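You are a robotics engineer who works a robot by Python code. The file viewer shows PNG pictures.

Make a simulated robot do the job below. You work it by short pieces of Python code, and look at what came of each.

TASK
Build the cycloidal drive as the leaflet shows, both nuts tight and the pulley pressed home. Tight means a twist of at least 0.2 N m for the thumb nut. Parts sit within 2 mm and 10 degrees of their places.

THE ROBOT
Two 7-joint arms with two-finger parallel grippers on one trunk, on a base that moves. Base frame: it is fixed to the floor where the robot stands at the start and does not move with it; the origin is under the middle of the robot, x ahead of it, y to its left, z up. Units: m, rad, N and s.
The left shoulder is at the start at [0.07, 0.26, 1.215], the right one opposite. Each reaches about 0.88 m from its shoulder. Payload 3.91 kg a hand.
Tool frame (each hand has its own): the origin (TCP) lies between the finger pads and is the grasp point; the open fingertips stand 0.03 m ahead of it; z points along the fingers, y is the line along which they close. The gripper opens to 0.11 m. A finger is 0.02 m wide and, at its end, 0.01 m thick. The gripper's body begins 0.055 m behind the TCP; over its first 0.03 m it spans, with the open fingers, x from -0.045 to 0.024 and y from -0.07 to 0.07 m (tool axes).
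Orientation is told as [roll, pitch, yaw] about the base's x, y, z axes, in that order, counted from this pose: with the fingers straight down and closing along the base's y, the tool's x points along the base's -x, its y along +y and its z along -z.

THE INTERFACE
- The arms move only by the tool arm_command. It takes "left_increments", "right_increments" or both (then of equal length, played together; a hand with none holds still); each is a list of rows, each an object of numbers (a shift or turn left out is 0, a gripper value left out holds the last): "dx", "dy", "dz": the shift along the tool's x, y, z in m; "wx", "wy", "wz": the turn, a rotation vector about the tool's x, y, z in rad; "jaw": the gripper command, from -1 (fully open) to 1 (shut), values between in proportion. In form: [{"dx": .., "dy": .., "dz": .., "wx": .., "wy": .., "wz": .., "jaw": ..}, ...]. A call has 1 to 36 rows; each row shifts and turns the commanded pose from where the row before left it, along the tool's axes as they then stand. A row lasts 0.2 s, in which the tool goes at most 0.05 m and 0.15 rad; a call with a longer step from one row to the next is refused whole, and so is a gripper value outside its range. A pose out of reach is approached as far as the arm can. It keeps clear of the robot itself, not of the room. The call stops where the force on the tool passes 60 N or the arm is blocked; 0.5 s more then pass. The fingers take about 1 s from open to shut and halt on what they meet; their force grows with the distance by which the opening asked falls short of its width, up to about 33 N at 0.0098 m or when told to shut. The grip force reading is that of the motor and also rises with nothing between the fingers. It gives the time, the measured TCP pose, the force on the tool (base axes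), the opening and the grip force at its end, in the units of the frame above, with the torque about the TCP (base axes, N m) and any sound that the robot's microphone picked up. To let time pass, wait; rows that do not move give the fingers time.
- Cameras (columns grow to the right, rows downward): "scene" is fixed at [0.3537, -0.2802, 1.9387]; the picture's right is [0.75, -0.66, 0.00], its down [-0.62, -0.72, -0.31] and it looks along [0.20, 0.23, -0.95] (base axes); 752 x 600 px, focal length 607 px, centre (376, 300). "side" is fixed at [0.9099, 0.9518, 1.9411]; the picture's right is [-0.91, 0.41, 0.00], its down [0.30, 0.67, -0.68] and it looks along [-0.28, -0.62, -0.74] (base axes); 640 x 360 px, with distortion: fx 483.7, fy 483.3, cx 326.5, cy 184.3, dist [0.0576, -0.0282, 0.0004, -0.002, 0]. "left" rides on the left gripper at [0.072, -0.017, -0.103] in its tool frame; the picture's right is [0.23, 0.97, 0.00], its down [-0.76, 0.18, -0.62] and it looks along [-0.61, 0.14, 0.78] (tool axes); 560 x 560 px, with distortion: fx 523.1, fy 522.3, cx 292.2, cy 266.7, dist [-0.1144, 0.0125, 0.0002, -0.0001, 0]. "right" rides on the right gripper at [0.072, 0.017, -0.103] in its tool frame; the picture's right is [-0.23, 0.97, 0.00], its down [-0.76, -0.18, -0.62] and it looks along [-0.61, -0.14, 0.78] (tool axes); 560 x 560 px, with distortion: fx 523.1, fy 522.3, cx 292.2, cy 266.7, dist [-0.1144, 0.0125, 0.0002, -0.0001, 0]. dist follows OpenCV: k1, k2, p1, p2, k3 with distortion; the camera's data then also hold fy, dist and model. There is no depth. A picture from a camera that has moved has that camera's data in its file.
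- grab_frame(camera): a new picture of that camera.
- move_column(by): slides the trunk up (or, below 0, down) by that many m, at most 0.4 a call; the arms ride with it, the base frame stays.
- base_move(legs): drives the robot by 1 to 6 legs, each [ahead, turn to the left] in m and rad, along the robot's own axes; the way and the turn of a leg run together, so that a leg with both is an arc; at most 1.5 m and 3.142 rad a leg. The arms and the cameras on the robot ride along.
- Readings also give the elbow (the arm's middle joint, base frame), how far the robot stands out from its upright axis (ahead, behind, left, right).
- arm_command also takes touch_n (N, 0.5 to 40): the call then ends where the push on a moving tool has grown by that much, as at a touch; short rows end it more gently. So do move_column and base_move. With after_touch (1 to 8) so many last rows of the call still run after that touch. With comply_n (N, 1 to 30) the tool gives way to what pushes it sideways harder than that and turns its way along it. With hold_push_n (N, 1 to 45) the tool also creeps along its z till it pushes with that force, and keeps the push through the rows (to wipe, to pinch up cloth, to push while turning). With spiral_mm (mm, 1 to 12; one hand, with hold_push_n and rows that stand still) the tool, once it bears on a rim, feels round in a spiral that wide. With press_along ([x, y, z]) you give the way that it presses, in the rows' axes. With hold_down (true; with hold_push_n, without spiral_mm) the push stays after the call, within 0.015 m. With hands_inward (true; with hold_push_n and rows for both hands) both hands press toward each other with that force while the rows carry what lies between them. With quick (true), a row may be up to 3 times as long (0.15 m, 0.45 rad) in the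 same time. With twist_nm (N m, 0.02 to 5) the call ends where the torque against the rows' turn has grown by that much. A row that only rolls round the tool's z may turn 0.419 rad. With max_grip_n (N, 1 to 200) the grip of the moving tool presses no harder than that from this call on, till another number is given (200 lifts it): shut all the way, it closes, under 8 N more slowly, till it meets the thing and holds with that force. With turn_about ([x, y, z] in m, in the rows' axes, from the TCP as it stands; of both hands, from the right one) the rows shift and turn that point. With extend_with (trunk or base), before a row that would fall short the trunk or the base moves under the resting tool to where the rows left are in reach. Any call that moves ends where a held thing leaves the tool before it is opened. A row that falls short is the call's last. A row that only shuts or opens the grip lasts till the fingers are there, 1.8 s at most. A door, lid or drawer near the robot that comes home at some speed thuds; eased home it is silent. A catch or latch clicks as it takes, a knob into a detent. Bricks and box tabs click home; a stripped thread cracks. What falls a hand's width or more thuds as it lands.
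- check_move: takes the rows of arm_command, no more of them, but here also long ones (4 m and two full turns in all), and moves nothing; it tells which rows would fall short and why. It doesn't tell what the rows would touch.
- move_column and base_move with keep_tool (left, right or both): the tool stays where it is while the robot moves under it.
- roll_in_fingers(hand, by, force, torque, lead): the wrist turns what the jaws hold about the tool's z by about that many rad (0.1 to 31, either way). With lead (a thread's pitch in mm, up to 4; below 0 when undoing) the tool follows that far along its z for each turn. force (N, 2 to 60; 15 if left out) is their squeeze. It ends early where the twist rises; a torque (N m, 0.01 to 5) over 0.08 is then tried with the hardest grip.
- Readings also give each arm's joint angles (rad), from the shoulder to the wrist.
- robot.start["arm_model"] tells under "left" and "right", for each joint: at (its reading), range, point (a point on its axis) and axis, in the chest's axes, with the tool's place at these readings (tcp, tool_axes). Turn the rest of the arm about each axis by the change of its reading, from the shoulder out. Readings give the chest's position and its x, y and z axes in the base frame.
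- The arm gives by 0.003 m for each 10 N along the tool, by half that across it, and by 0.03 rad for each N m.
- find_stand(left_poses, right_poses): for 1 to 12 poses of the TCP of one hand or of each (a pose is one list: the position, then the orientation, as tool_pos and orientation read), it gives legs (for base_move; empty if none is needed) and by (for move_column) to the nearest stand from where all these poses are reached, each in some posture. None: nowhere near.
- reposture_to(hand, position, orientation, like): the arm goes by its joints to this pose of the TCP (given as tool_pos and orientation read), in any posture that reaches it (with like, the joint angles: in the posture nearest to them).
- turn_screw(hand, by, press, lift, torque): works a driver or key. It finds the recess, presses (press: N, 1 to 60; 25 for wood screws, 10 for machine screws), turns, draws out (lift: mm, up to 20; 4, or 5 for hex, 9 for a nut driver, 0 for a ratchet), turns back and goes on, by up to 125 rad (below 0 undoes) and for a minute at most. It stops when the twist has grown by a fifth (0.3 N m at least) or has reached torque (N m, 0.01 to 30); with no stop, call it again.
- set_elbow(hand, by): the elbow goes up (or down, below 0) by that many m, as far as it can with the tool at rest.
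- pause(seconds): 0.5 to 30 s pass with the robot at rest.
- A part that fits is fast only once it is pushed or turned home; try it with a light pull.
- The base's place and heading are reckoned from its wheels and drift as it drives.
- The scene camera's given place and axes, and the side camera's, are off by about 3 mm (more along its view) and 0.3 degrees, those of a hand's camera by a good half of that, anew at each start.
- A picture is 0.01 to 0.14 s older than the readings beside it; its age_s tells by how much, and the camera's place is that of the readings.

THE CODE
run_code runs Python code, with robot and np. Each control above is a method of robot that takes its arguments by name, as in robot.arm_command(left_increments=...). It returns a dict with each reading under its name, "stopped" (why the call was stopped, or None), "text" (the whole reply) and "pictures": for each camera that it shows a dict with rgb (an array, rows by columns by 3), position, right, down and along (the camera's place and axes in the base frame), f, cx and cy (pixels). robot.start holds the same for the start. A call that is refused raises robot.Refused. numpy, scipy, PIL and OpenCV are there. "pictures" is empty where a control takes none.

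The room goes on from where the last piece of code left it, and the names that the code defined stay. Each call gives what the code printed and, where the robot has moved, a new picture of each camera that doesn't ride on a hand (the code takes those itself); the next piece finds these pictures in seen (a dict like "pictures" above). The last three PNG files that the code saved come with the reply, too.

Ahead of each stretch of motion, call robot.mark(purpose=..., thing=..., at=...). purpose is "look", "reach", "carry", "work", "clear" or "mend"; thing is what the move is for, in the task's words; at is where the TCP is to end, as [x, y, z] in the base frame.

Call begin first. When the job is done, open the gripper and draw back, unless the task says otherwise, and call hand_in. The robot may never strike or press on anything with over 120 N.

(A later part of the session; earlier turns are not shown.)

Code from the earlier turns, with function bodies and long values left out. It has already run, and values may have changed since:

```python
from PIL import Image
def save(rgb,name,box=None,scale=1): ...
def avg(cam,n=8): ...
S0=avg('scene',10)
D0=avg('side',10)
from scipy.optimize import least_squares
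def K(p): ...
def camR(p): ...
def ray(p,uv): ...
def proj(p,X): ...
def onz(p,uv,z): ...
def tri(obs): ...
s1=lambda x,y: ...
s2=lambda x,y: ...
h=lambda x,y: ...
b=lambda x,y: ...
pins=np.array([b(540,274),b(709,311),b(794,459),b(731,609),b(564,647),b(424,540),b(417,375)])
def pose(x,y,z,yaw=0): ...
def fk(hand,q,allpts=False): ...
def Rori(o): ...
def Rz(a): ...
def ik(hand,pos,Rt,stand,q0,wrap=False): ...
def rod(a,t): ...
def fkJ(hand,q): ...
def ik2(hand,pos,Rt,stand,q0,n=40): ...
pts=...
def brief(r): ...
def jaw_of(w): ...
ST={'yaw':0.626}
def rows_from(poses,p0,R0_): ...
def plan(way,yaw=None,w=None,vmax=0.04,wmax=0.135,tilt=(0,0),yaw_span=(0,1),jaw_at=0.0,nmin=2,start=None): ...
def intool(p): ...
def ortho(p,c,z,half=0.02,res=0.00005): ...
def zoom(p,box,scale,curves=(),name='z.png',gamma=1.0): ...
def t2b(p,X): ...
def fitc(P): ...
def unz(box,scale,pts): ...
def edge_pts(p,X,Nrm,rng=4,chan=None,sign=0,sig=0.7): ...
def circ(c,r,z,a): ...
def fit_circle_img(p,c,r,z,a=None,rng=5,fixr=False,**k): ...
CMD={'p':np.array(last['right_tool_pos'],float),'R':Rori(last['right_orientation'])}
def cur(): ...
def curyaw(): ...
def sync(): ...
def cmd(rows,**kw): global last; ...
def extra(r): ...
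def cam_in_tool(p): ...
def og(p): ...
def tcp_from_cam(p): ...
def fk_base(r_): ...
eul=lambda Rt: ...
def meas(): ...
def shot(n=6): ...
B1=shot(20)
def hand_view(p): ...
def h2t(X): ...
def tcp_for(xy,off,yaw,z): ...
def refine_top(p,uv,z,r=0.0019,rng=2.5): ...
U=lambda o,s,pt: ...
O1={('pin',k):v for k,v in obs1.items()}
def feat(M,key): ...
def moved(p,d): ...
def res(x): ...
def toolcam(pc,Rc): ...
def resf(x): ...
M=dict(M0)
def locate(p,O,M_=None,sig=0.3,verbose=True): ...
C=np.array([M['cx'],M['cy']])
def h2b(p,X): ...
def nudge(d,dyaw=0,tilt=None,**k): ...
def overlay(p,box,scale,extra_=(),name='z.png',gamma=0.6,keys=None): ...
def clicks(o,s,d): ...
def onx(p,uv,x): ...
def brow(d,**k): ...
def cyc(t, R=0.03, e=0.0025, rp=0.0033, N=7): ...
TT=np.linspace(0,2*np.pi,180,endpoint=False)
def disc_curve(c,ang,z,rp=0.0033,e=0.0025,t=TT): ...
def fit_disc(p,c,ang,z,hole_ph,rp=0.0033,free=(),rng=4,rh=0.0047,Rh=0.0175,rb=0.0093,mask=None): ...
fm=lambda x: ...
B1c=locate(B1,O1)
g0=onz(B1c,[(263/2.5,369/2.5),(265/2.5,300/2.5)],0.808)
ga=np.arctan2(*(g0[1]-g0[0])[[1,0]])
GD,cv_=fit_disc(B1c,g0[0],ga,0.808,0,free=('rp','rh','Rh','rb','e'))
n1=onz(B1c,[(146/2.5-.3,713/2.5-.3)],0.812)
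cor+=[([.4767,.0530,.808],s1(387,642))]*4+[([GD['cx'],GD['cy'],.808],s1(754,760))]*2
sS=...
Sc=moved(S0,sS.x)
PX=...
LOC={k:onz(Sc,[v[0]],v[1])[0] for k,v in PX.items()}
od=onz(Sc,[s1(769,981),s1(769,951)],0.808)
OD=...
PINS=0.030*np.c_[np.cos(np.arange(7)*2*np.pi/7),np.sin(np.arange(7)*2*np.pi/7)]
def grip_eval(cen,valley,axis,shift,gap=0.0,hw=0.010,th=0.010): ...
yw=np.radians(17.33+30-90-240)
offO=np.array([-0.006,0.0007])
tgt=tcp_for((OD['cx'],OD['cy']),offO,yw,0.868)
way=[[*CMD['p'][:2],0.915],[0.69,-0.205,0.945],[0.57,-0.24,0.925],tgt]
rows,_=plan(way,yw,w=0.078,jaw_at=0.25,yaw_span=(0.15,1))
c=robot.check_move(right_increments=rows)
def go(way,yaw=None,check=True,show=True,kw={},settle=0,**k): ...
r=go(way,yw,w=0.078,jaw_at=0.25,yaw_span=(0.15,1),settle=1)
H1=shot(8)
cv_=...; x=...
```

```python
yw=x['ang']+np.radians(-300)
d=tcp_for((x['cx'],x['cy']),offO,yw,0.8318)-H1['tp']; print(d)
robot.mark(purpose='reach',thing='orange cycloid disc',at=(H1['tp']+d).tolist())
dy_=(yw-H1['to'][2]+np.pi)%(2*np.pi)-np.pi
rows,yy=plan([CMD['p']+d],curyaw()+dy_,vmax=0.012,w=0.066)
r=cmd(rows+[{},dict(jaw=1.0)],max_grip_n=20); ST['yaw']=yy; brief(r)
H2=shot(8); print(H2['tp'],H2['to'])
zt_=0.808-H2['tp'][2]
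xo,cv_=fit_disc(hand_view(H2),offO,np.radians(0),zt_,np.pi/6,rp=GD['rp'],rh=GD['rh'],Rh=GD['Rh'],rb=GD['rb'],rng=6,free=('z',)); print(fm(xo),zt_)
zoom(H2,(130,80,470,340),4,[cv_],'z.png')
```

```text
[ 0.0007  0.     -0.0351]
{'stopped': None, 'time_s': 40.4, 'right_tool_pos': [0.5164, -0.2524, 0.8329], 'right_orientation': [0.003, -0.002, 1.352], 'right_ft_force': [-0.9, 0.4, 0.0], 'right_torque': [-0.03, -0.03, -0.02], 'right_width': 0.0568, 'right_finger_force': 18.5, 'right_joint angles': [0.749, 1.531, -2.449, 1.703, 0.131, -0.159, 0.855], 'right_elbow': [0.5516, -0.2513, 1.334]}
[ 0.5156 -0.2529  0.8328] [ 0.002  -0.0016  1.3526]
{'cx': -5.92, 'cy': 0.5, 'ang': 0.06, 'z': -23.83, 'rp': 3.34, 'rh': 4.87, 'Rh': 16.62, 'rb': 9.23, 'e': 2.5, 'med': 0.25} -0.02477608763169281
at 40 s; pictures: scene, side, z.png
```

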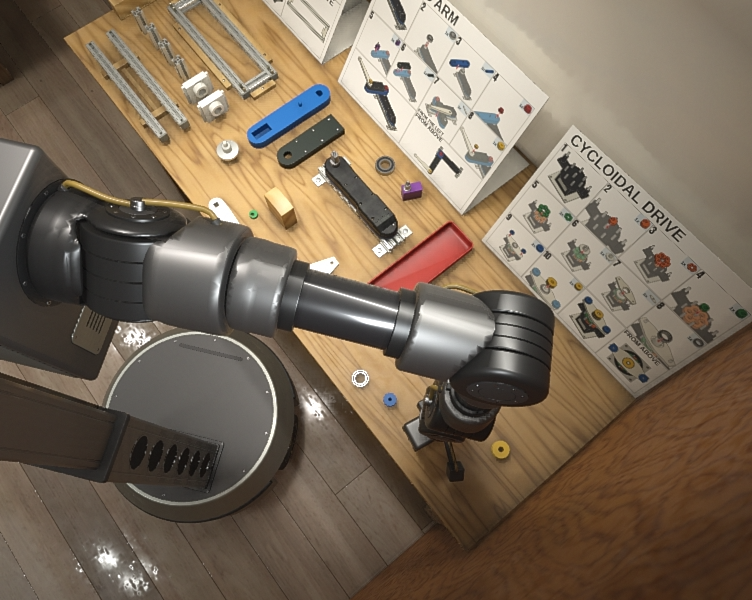

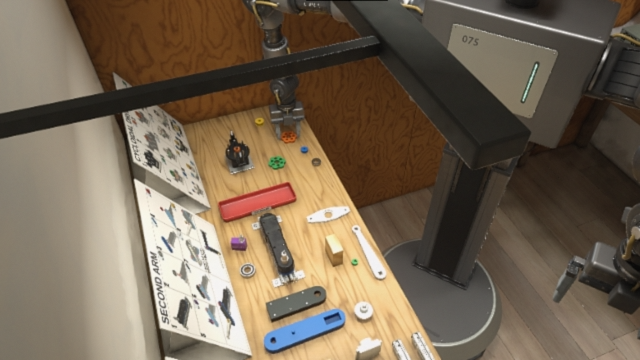

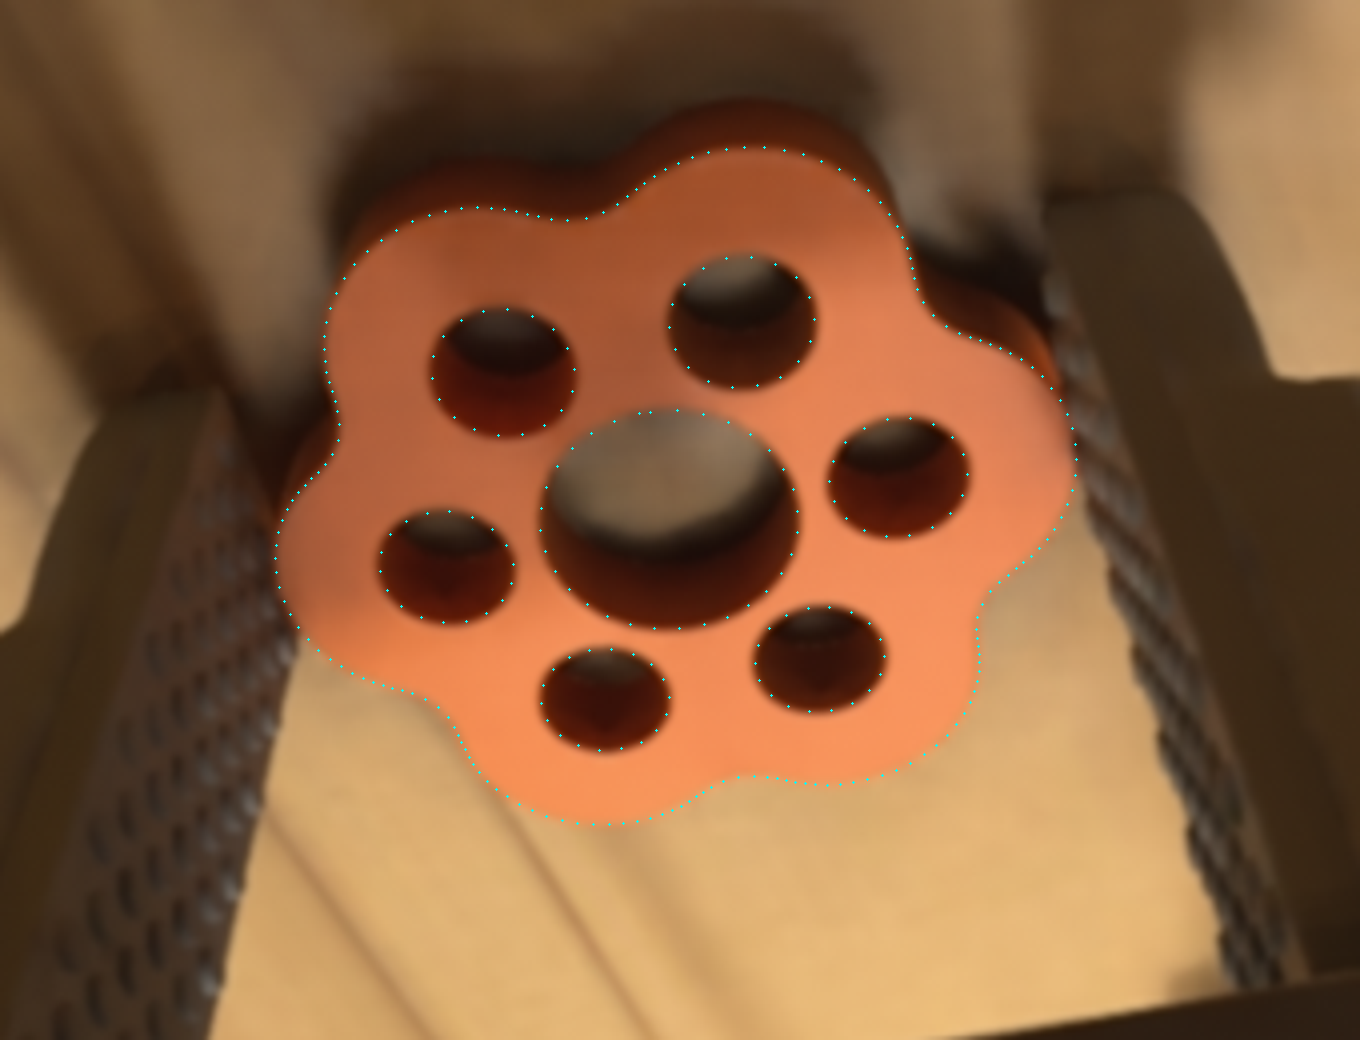

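```python
ux=np.array([np.cos(M['az']),np.sin(M['az'])]); CO=C+0.0025*ux; CG=C-0.0025*ux
offO=np.array([xo['cx'],xo['cy']]); yw=M['az']-np.pi-xo['ang']
print(CMD['p'],eul(CMD['R']),H2['tp'])
tgt=tcp_for(CO,offO,yw,0.913)
way=[[*CMD['p'][:2],0.87],[0.60,-0.232,0.935],[tgt[0]-0.01,tgt[1],0.94],tgt]
robot.mark(purpose='carry',thing='orange cycloid disc',at=tgt.tolist())
r=go(way,yw,settle=2,vmax=0.035)
B6=shot(8); print(B6['tp'],B6['to'])
xo2,cv_=fit_disc(hand_view(B6),offO,xo['ang'],xo['z'],np.pi/6,rp=GD['rp'],rh=GD['rh'],Rh=GD['Rh'],rb=GD['rb'],rng=3,free=('z',)); print(fm(xo2))
overlay(B6,(110,0,490,330),3.6,[cv_])
```

```text
[ 0.515  -0.2527  0.8329] [0.     0.     1.3557] [ 0.5156 -0.2529  0.8328]
{'stopped': None, 'time_s': 43.1, 'right_tool_pos': [0.7079, -0.2107, 0.9129], 'right_orientation': [-0.002, 0.001, 1.531], 'right_ft_force': [1.0, -0.3, 0.1], 'right_torque': [-0.01, -0.03, -0.01], 'right_width': 0.0568, 'right_finger_force': 17.9, 'right_joint angles': [0.735, 1.592, -1.628, 1.503, -0.675, 0.068, 0.609], 'right_elbow': [0.5566, -0.2504, 1.3571]}
err mm [ 1.07 -1.36 -0.1 ] rows 13
[ 0.7067 -0.2096  0.9122] [-0.0038 -0.0013  1.5319]
{'cx': -5.97, 'cy': 0.54, 'ang': -0.02, 'z': -23.94, 'rp': 3.34, 'rh': 4.87, 'Rh': 16.62, 'rb': 9.23, 'e': 2.5, 'med': 0.26}
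at 43 s; pictures: scene, side, z.png
```

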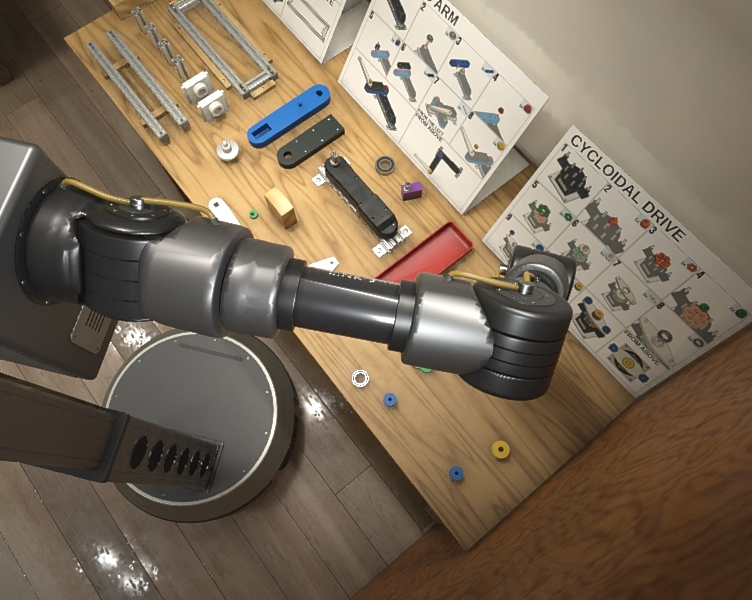

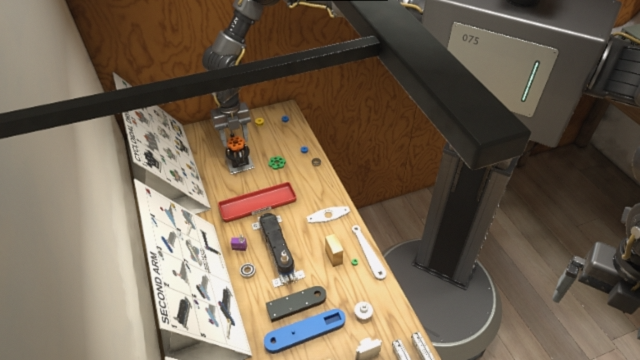

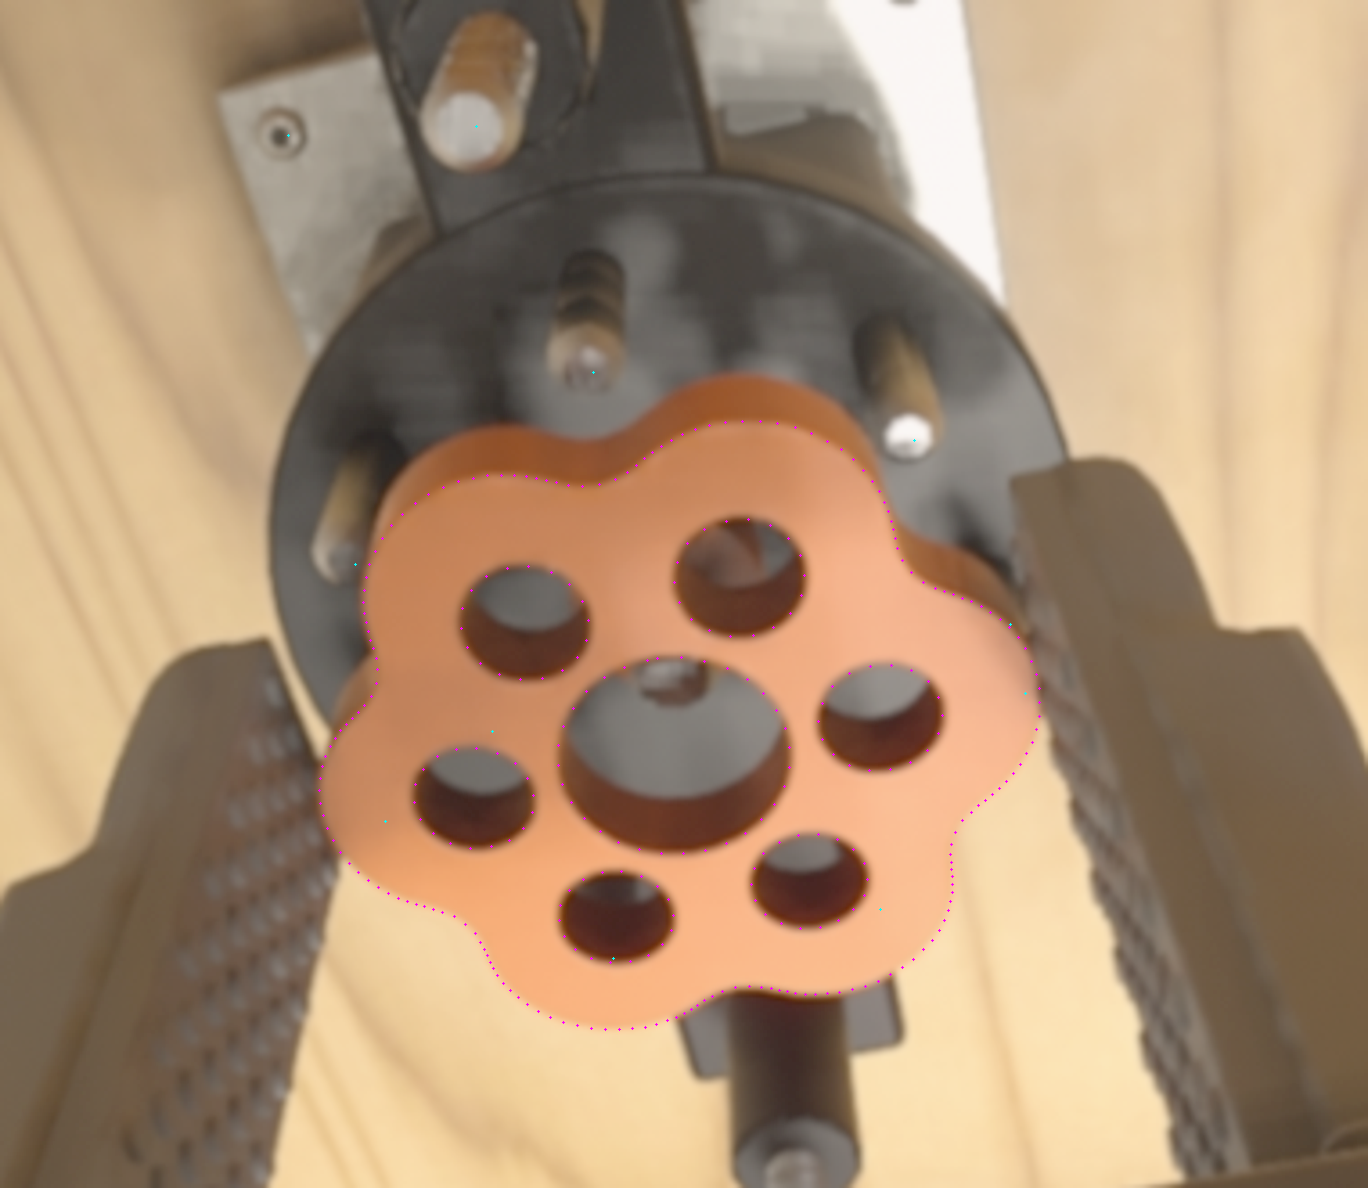

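```python
def locate(p,O,sig=0.3,verbose=True,rim=True):
    def solve(E):
        def f(d):
            q=moved(p,d); out=[]
            for k,uv in O.items(): out+=list((proj(q,feat(M,k))[0]-uv)/(2*sig if k[0]=='sh' else sig))
            if E is not None: out+=list((np.linalg.norm(onz(q,E,M['zt'])[:,:2]-C,axis=1)-M['Rp'])/0.0003)
            return np.r_[out,d[:3]/0.0015,d[3:]/[0.0015,0.0015,0.003]]
        return least_squares(f,np.zeros(6),x_scale=1e-3,loss='cauchy')
    s=solve(None); q=moved(p,s.x); nE=0
    if rim:
        a=np.arange(0,6.28,.04); X,N=circ(C,M['Rp'],M['zt'],a); e,nn,g=edge_pts(q,X,N,2,chan=(1,1,0),sign=1)
        v=q['position'][:2]-X[:,:2]; front=(N[:,:2]*v).sum(1)/np.linalg.norm(v,axis=1)
        ok=(g>35)&(e>3).all(1)&(e<556).all(1)&(front<0.15); nE=ok.sum()
        if nE>3: s=solve(e[ok]); q=moved(p,s.x)
    if verbose: print('d',s.x*1e3,'res',np.round(s.fun[:2*len(O)]*sig,1),'rim',nE,'\ntcp',q['tp']*1e3,q['to'],'cmd',CMD['p']*1e3,eul(CMD['R']))
    return q
wrap=lambda a,per=2*np.pi:(a+per/2)%per-per/2
O6=clicks((110,0),3.6,{('pin',0):(587,372),('pin',6):(908,437),('pin',1):(346,562),('stud',1):(469,126),('scr',1,1):(282,133)})
B6c=locate(B6,O6)
offO=np.array([xo2['cx'],xo2['cy']]); zbO=xo2['z']-0.008
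print('disc',(h2b(B6c,[*offO,zbO])[0]-[*CO,0])*1e3,'ang',np.degrees(wrap(B6c['to'][2]+np.pi+xo2['ang']-M['az'])))
zoom(B6,(180,10,400,230),6,[proj(B6c,circ(feat(M,k),0.0018,feat(M,k)[2],np.arange(0,6.28,.4))[0]) for k in O6]+[proj(B6c,circ(C,M['Rp'],M['zt'],np.arange(0,6.28,.04))[0])],'z.png',gamma=.6)
```

```text
d [-0.4673  0.2027 -0.1176  0.9733  0.4227  1.7055] res [-0.1 -0.1 -0.   0.7  0.6  0.2 -0.  -0.1  0.1  0. ] rim 41 
tcp [ 706.2479 -209.3754  912.0333] [-0.0033 -0.0022  1.5336] cmd [ 706.833  -209.3381  913.    ] [0.     0.     1.5372]
disc [ -0.4151   0.0731 880.1109] ang -0.27991804202760967
at 43 s; pictures: z.png
```

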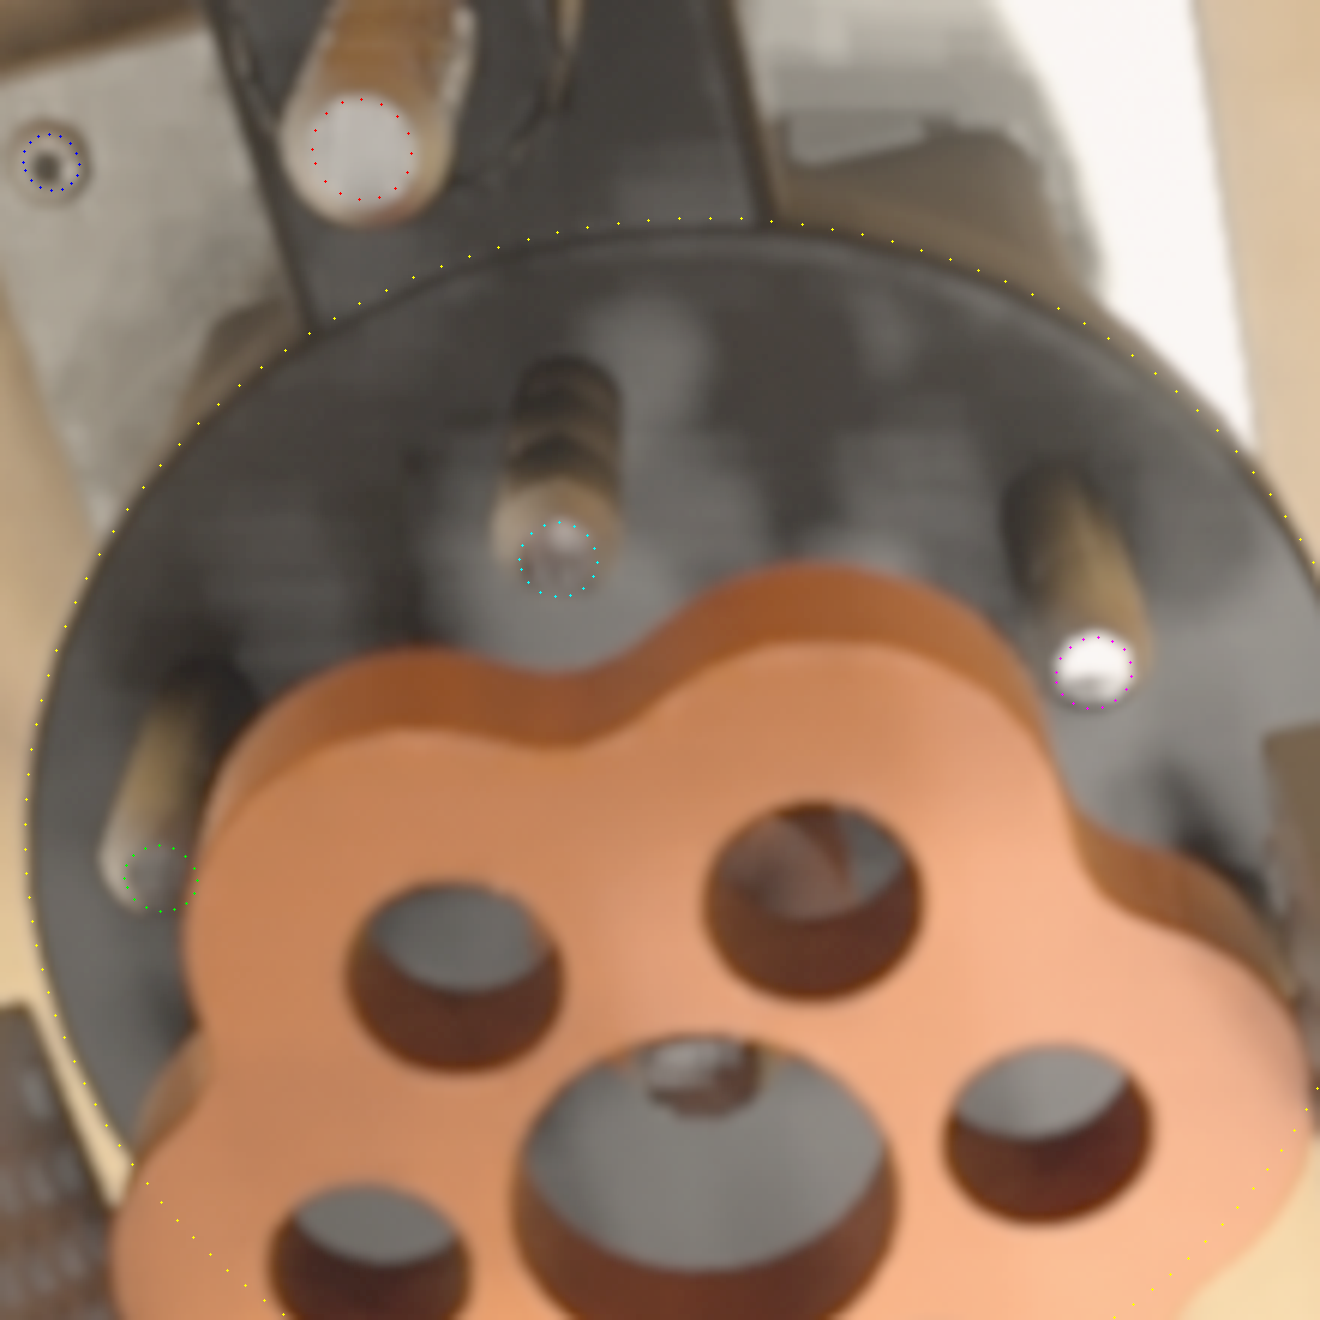

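```python
robot.mark(purpose='carry',thing='orange cycloid disc',at=[0.7072,-0.2094,0.884])
rows=[brow([0.0004,-0.0001,-0.003],wz=-0.004)]+[brow([0,0,-0.0015])]*16+[brow([0,0,-0.001])]*5
r=cmd(rows,touch_n=6); brief(r)
B7=shot(8); print(B7['tp'],B7['to'])
xo3,cv_=fit_disc(hand_view(B7),offO,xo['ang'],xo['z'],np.pi/6,rp=GD['rp'],rh=GD['rh'],Rh=GD['Rh'],rb=GD['rb'],rng=3,free=('z',)); print(fm(xo3))
overlay(B7,(110,0,490,330),3.6,[cv_])
```

```text
{'stopped': "stopped in row 21 (right hand): the force on the tool changed by as much as was asked; the commanded pose now lies on the row's line, as far along as the tool got", 'time_s': 47.9, 'right_tool_pos': [0.7082, -0.211, 0.8853], 'right_orientation': [0.0, -0.006, 1.537], 'right_ft_force': [3.0, 2.6, 0.1], 'right_torque': [0.06, 0.01, 0.04], 'right_width': 0.0568, 'right_finger_force': 17.9, 'right_joint angles': [0.689, 1.532, -1.656, 1.433, -0.604, 0.089, 0.607], 'right_elbow': [0.5689, -0.2377, 1.3376]}
[ 0.7071 -0.2106  0.8854] [ 0.0008 -0.0056  1.5358]
{'cx': -5.93, 'cy': 0.57, 'ang': 0.09, 'z': -23.88, 'rp': 3.34, 'rh': 4.87, 'Rh': 16.62, 'rb': 9.23, 'e': 2.5, 'med': 0.25}
at 48 s; pictures: scene, side, z.png
```

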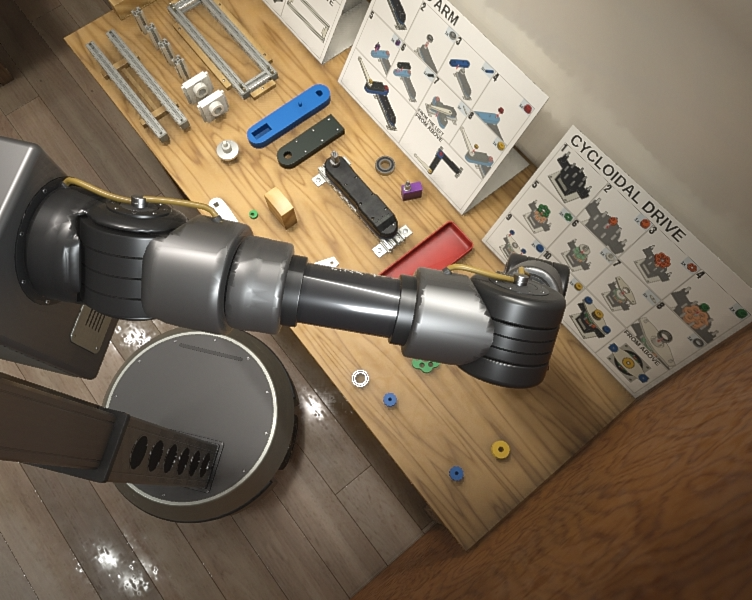

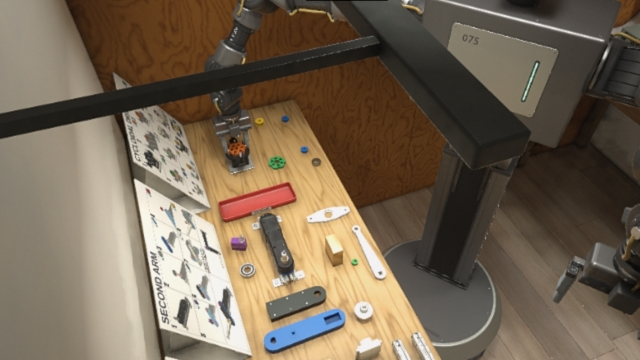

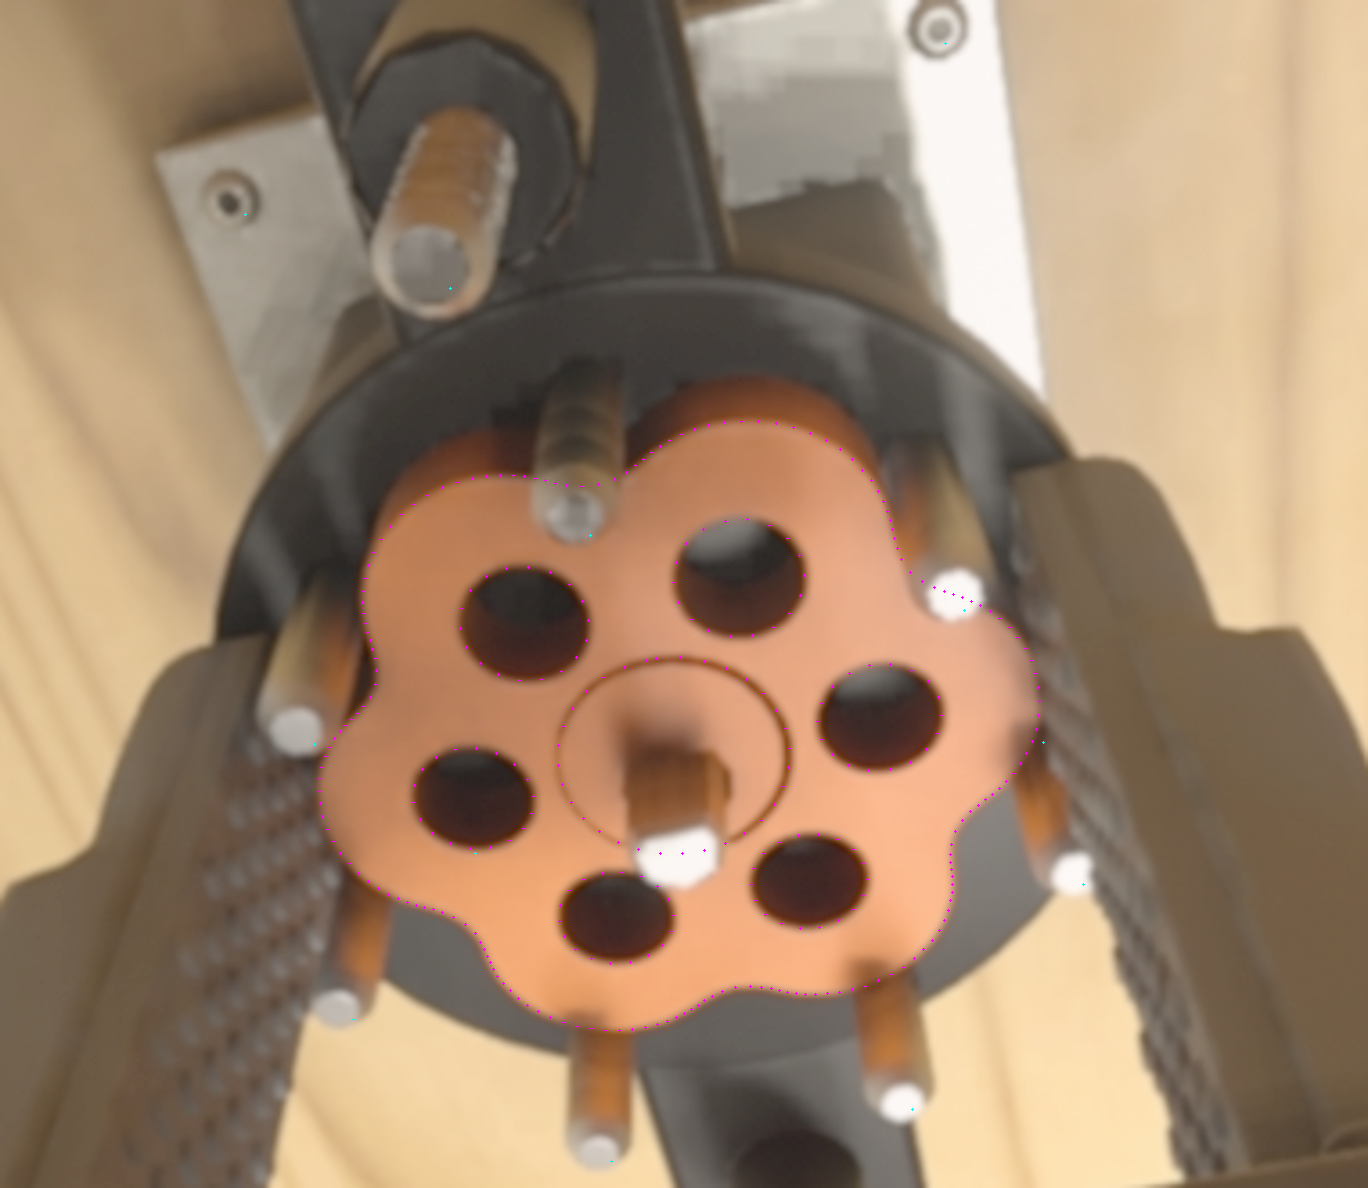

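```python
O7=clicks((110,0),3.6,{('pin',0):(574,513),('pin',6):(955,594),('pin',1):(296,730),('pin',2):(337,1007),('pin',3):(598,1150),('pin',4):(902,1103),('pin',5):(1074,873),('stud',1):(429,263),('scr',1,1):(231,199),('scr',1,-1):(938,28)})
B7c=locate(B7,O7)
print('disc',(h2b(B7c,[xo3['cx'],xo3['cy'],xo3['z']-0.008])[0]-[*CO,0])*1e3,'ang',np.degrees(wrap(B7c['to'][2]+np.pi+xo3['ang']-M['az'])))
o=ortho(Sc,LOC['gcam'],0.808,half=0.075,res=0.00015); Image.fromarray(o).save('z.png')
o=ortho(Sc,LOC['gcam'],0.808,half=0.015,res=0.00005); o2=ortho(Sc,(.4767,.053),0.808,half=0.015,res=0.00005); Image.fromarray(np.hstack([o,o2])).save('z2.png')
```

```text
d [-0.4934  1.8858 -0.871  -1.4022  0.5817  3.0013] res [ 0.5  1.1 -0.3  0.1  0.1  0.  -0.1  0.8 -0.1  1.3  0.1 -0.1  0.3  0.2 -0.  -1.3  0.2  0.2 -0.  -0.1] rim 36 
tcp [ 706.5832 -208.7532  884.5204] [ 0.0014 -0.0042  1.5388] cmd [ 707.0767 -210.639   885.3914] [ 0.0008 -0.0056  1.5358]
disc [ -0.2276   0.7311 852.6694] ang 0.12191969099690114
at 48 s; pictures: z.png, z2.png
```

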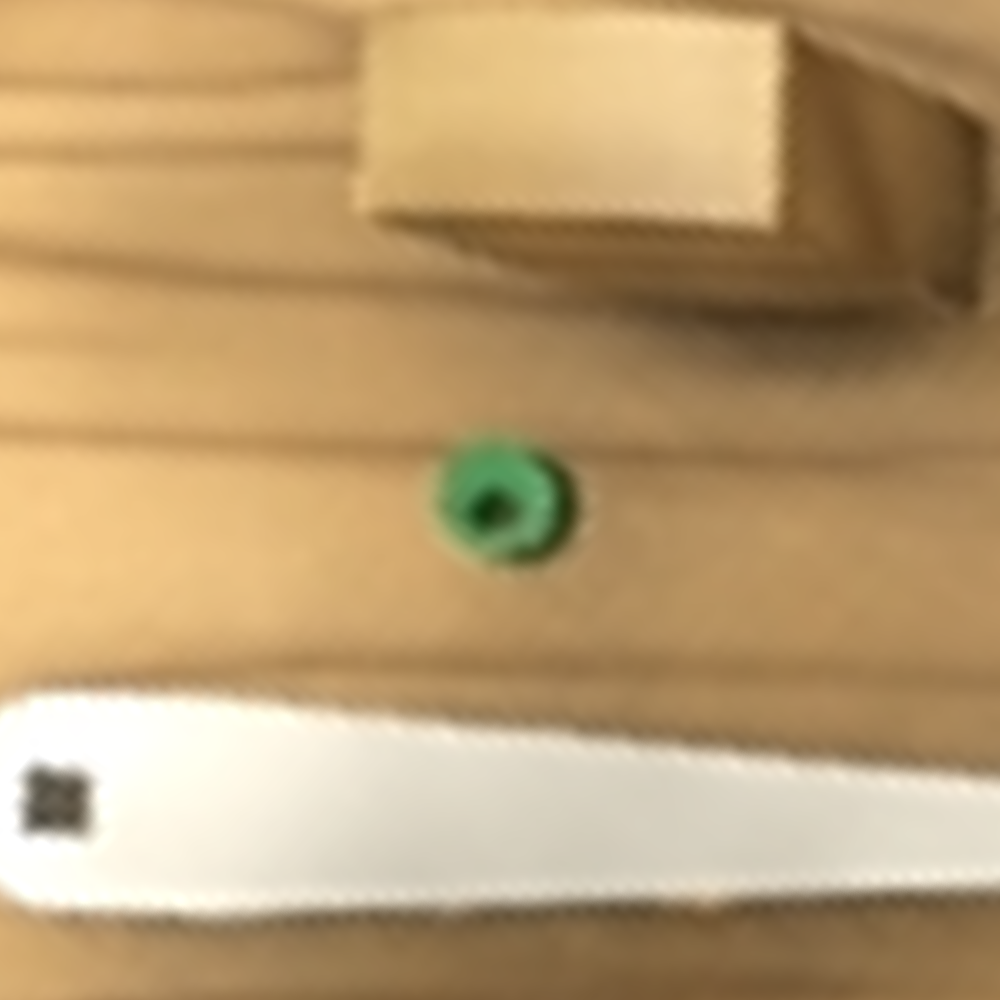

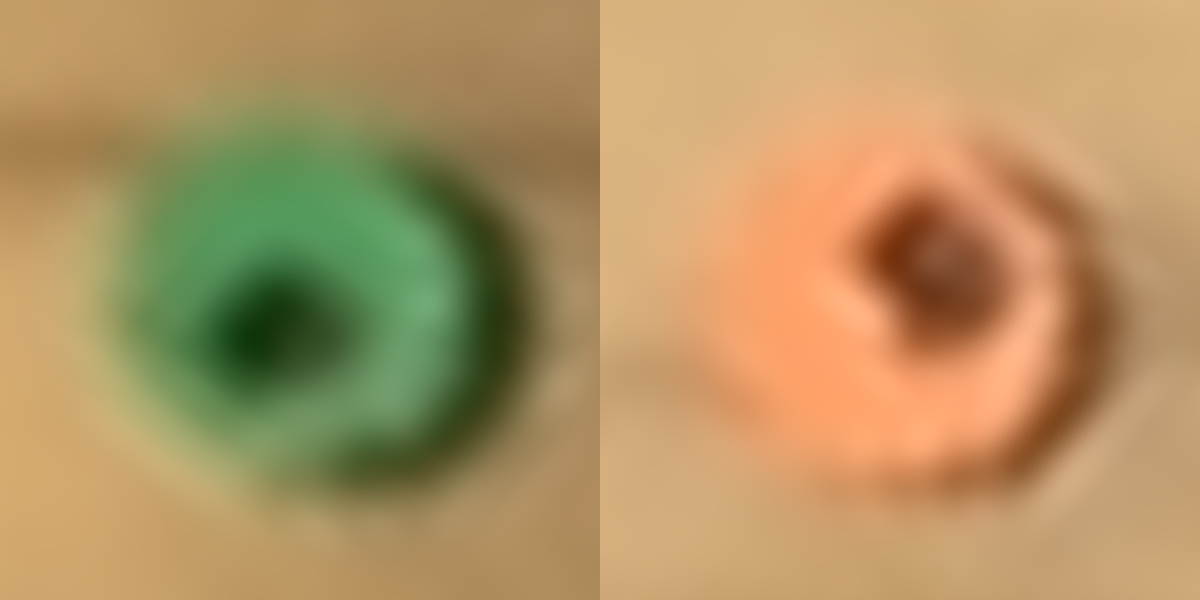

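```python
print('block',tri([(S0,s1(292,303)),(D0,s2(820,608))]),tri([(S0,s1(237,235)),(D0,s2(850,668))]),tri([(S0,s1(277,216)),(D0,s2(818,679))]))
robot.mark(purpose='clear',thing='orange cycloid disc',at=[0.707,-0.21,0.94])
r=cmd([dict(jaw=jaw_of(0.064))]); print(r['right_width'],r['right_ft_force'])
yw=np.radians(-190)
tgt=np.array([*LOC['gcam'][:2],0.888])
way=[[*CMD['p'][:2],0.92],[0.695,-0.17,0.955],[0.61,0.08,0.965],[0.534,0.29,0.935],tgt]
robot.mark(purpose='reach',thing='green eccentric cam',at=tgt.tolist())
r=go(way,yw,w=0.032,jaw_at=0.2,yaw_span=(0.08,0.95),settle=2,vmax=0.045)
H3=shot(8); print(H3['tp'],H3['to'])
save(H3['rgb'],'z.png',(0,0,560,400),2.5)
```

```text
block (array([0.562 , 0.2333, 0.8699]), [array([ 2.3, -0.6]), array([ 1.7, -0. ])]) (array([0.5648, 0.2927, 0.8682]), [array([ 2. , -0.5]), array([ 1.5, -0. ])]) (array([0.5913, 0.2893, 0.8645]), [array([ 1.4, -0.4]), array([ 1.1, -0. ])])
0.0639 [-0.2, -0.9, -0.4]
{'stopped': None, 'time_s': 52.8, 'right_tool_pos': [0.5283, 0.3065, 0.8853], 'right_orientation': [0.002, 0.004, 2.966], 'right_ft_force': [-0.6, 0.5, 0.4], 'right_torque': [0.01, 0.0, 0.0], 'right_width': 0.0326, 'right_finger_force': 0.0, 'right_joint angles': [1.225, 0.424, -1.962, 1.88, -1.148, -0.461, 0.653], 'right_elbow': [0.6697, 0.1404, 1.2452]}
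err mm [-0.75 -0.4  -2.7 ] rows 19
[0.5281 0.3046 0.8857] [0.0027 0.0044 2.9661]
at 53 s; pictures: scene, side, z.png
```

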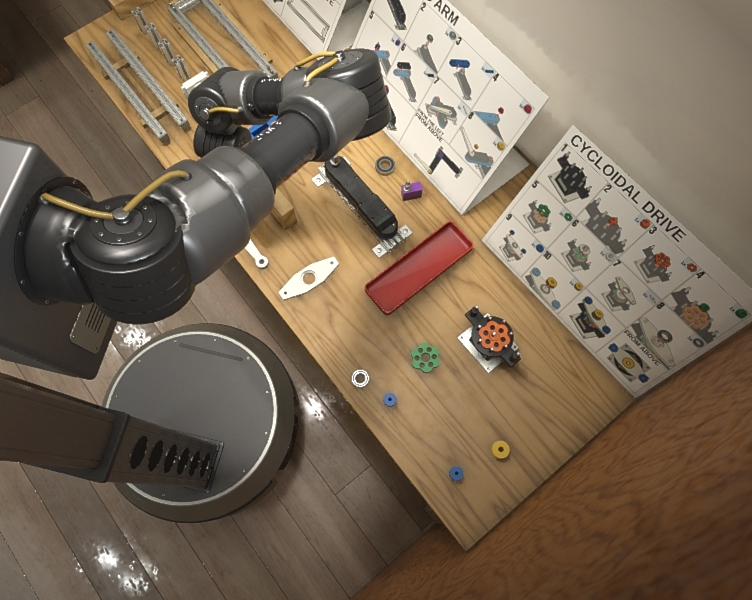

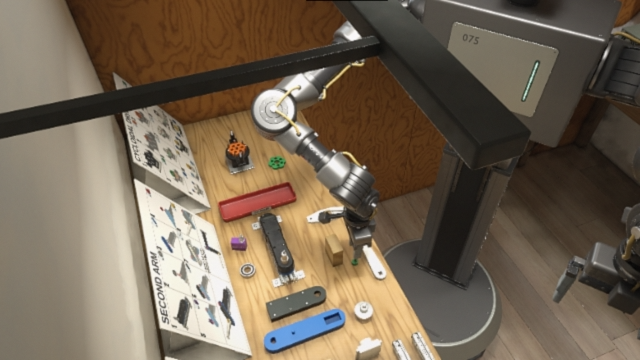

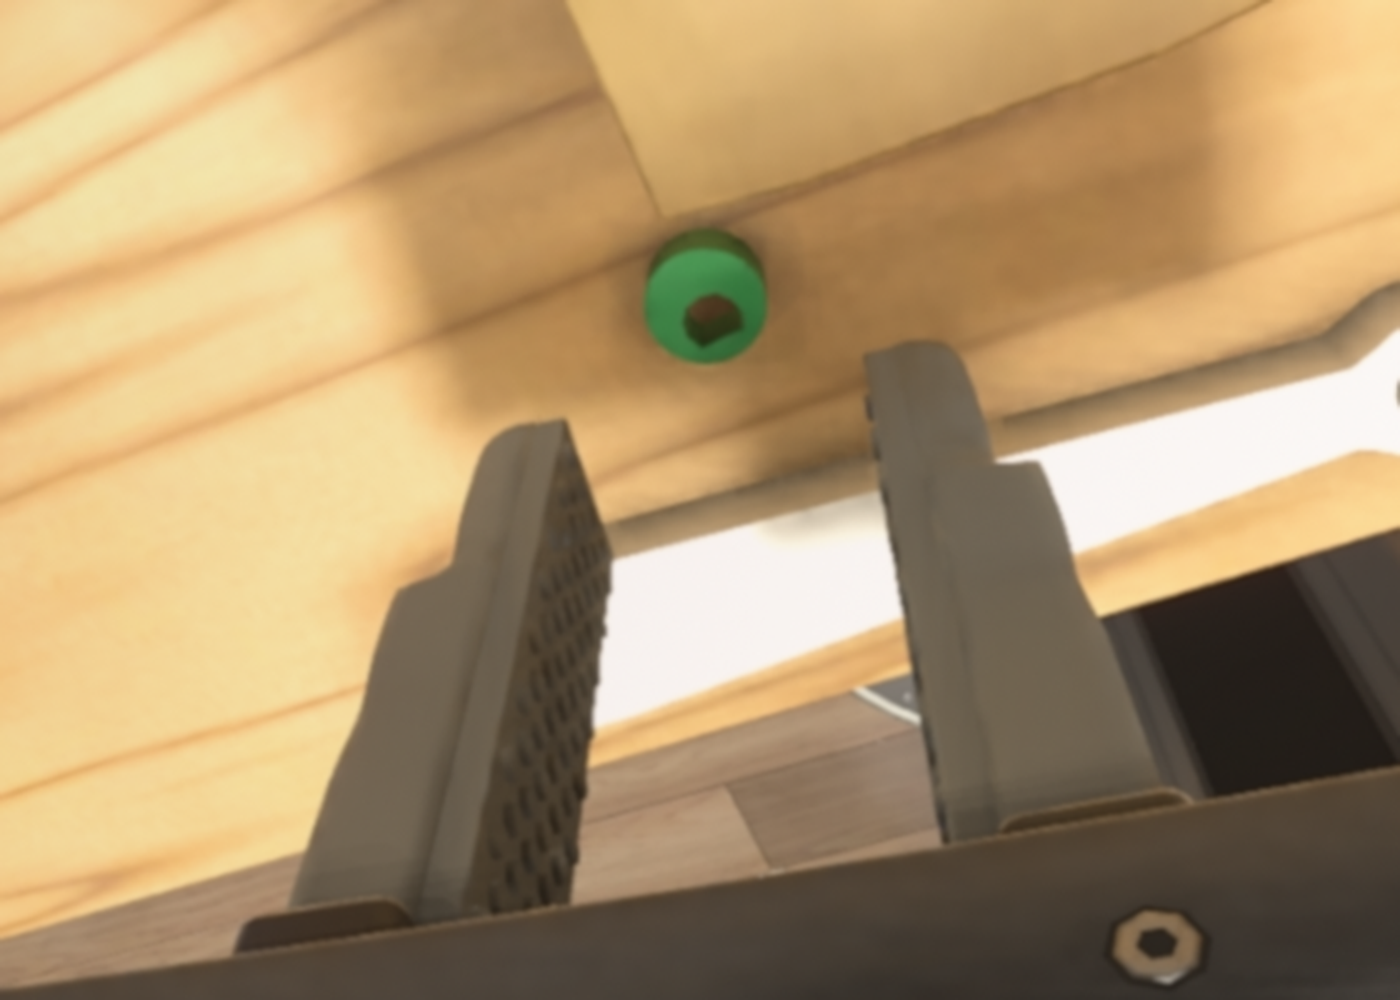

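```python
def resync(p):
    m=(p['tp']+p['rd'])/2; CMD['p']=m.copy(); return m
c0=onz(H3,[(706/2.5,306/2.5)],0.808)[0]
c,rr,sd,e=fit_circle_img(H3,c0,0.009,0.808,rng=3); print(c,rr,sd)
o=ortho(H3,c,0.808,half=0.012,res=0.000025); Image.fromarray((255*(o/255.)**.7).astype(np.uint8)).save('z2.png')
yw=curyaw(); d=tcp_for(c,(0,0.0006),yw,0.8318)-H3['tp']; d[2]=0.8316-(H3['tp'][2]+H3['rd'][2])/2; print(d)
resync(H3)
robot.mark(purpose='reach',thing='green eccentric cam',at=(CMD['p']+d).tolist())
rows,yy=plan([CMD['p']+d],yw,vmax=0.016,w=0.028)
r=cmd(rows+[{},dict(jaw=1.0)],max_grip_n=20); brief(r)
H4=shot(8); print(H4['tp'],H4['to'])
save(H4['rgb'],'z.png',(130,60,470,340),4)
```

```text
[0.5283 0.3091] 0.00896704095611155 0.04529997877988044
[ 0.0001  0.0039 -0.0539]
{'stopped': None, 'time_s': 55.2, 'right_tool_pos': [0.5304, 0.3107, 0.8328], 'right_orientation': [0.003, 0.004, 2.966], 'right_ft_force': [-0.3, 0.1, 0.7], 'right_torque': [0.0, -0.01, 0.01], 'right_width': 0.017, 'right_finger_force': 18.2, 'right_joint angles': [1.138, 0.387, -2.004, 1.714, -1.026, -0.478, 0.513], 'right_elbow': [0.6548, 0.145, 1.214]}
[0.5297 0.3112 0.8314] [0.0023 0.0032 2.9656]
at 55 s; pictures: scene, side, z2.png, z.png
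```

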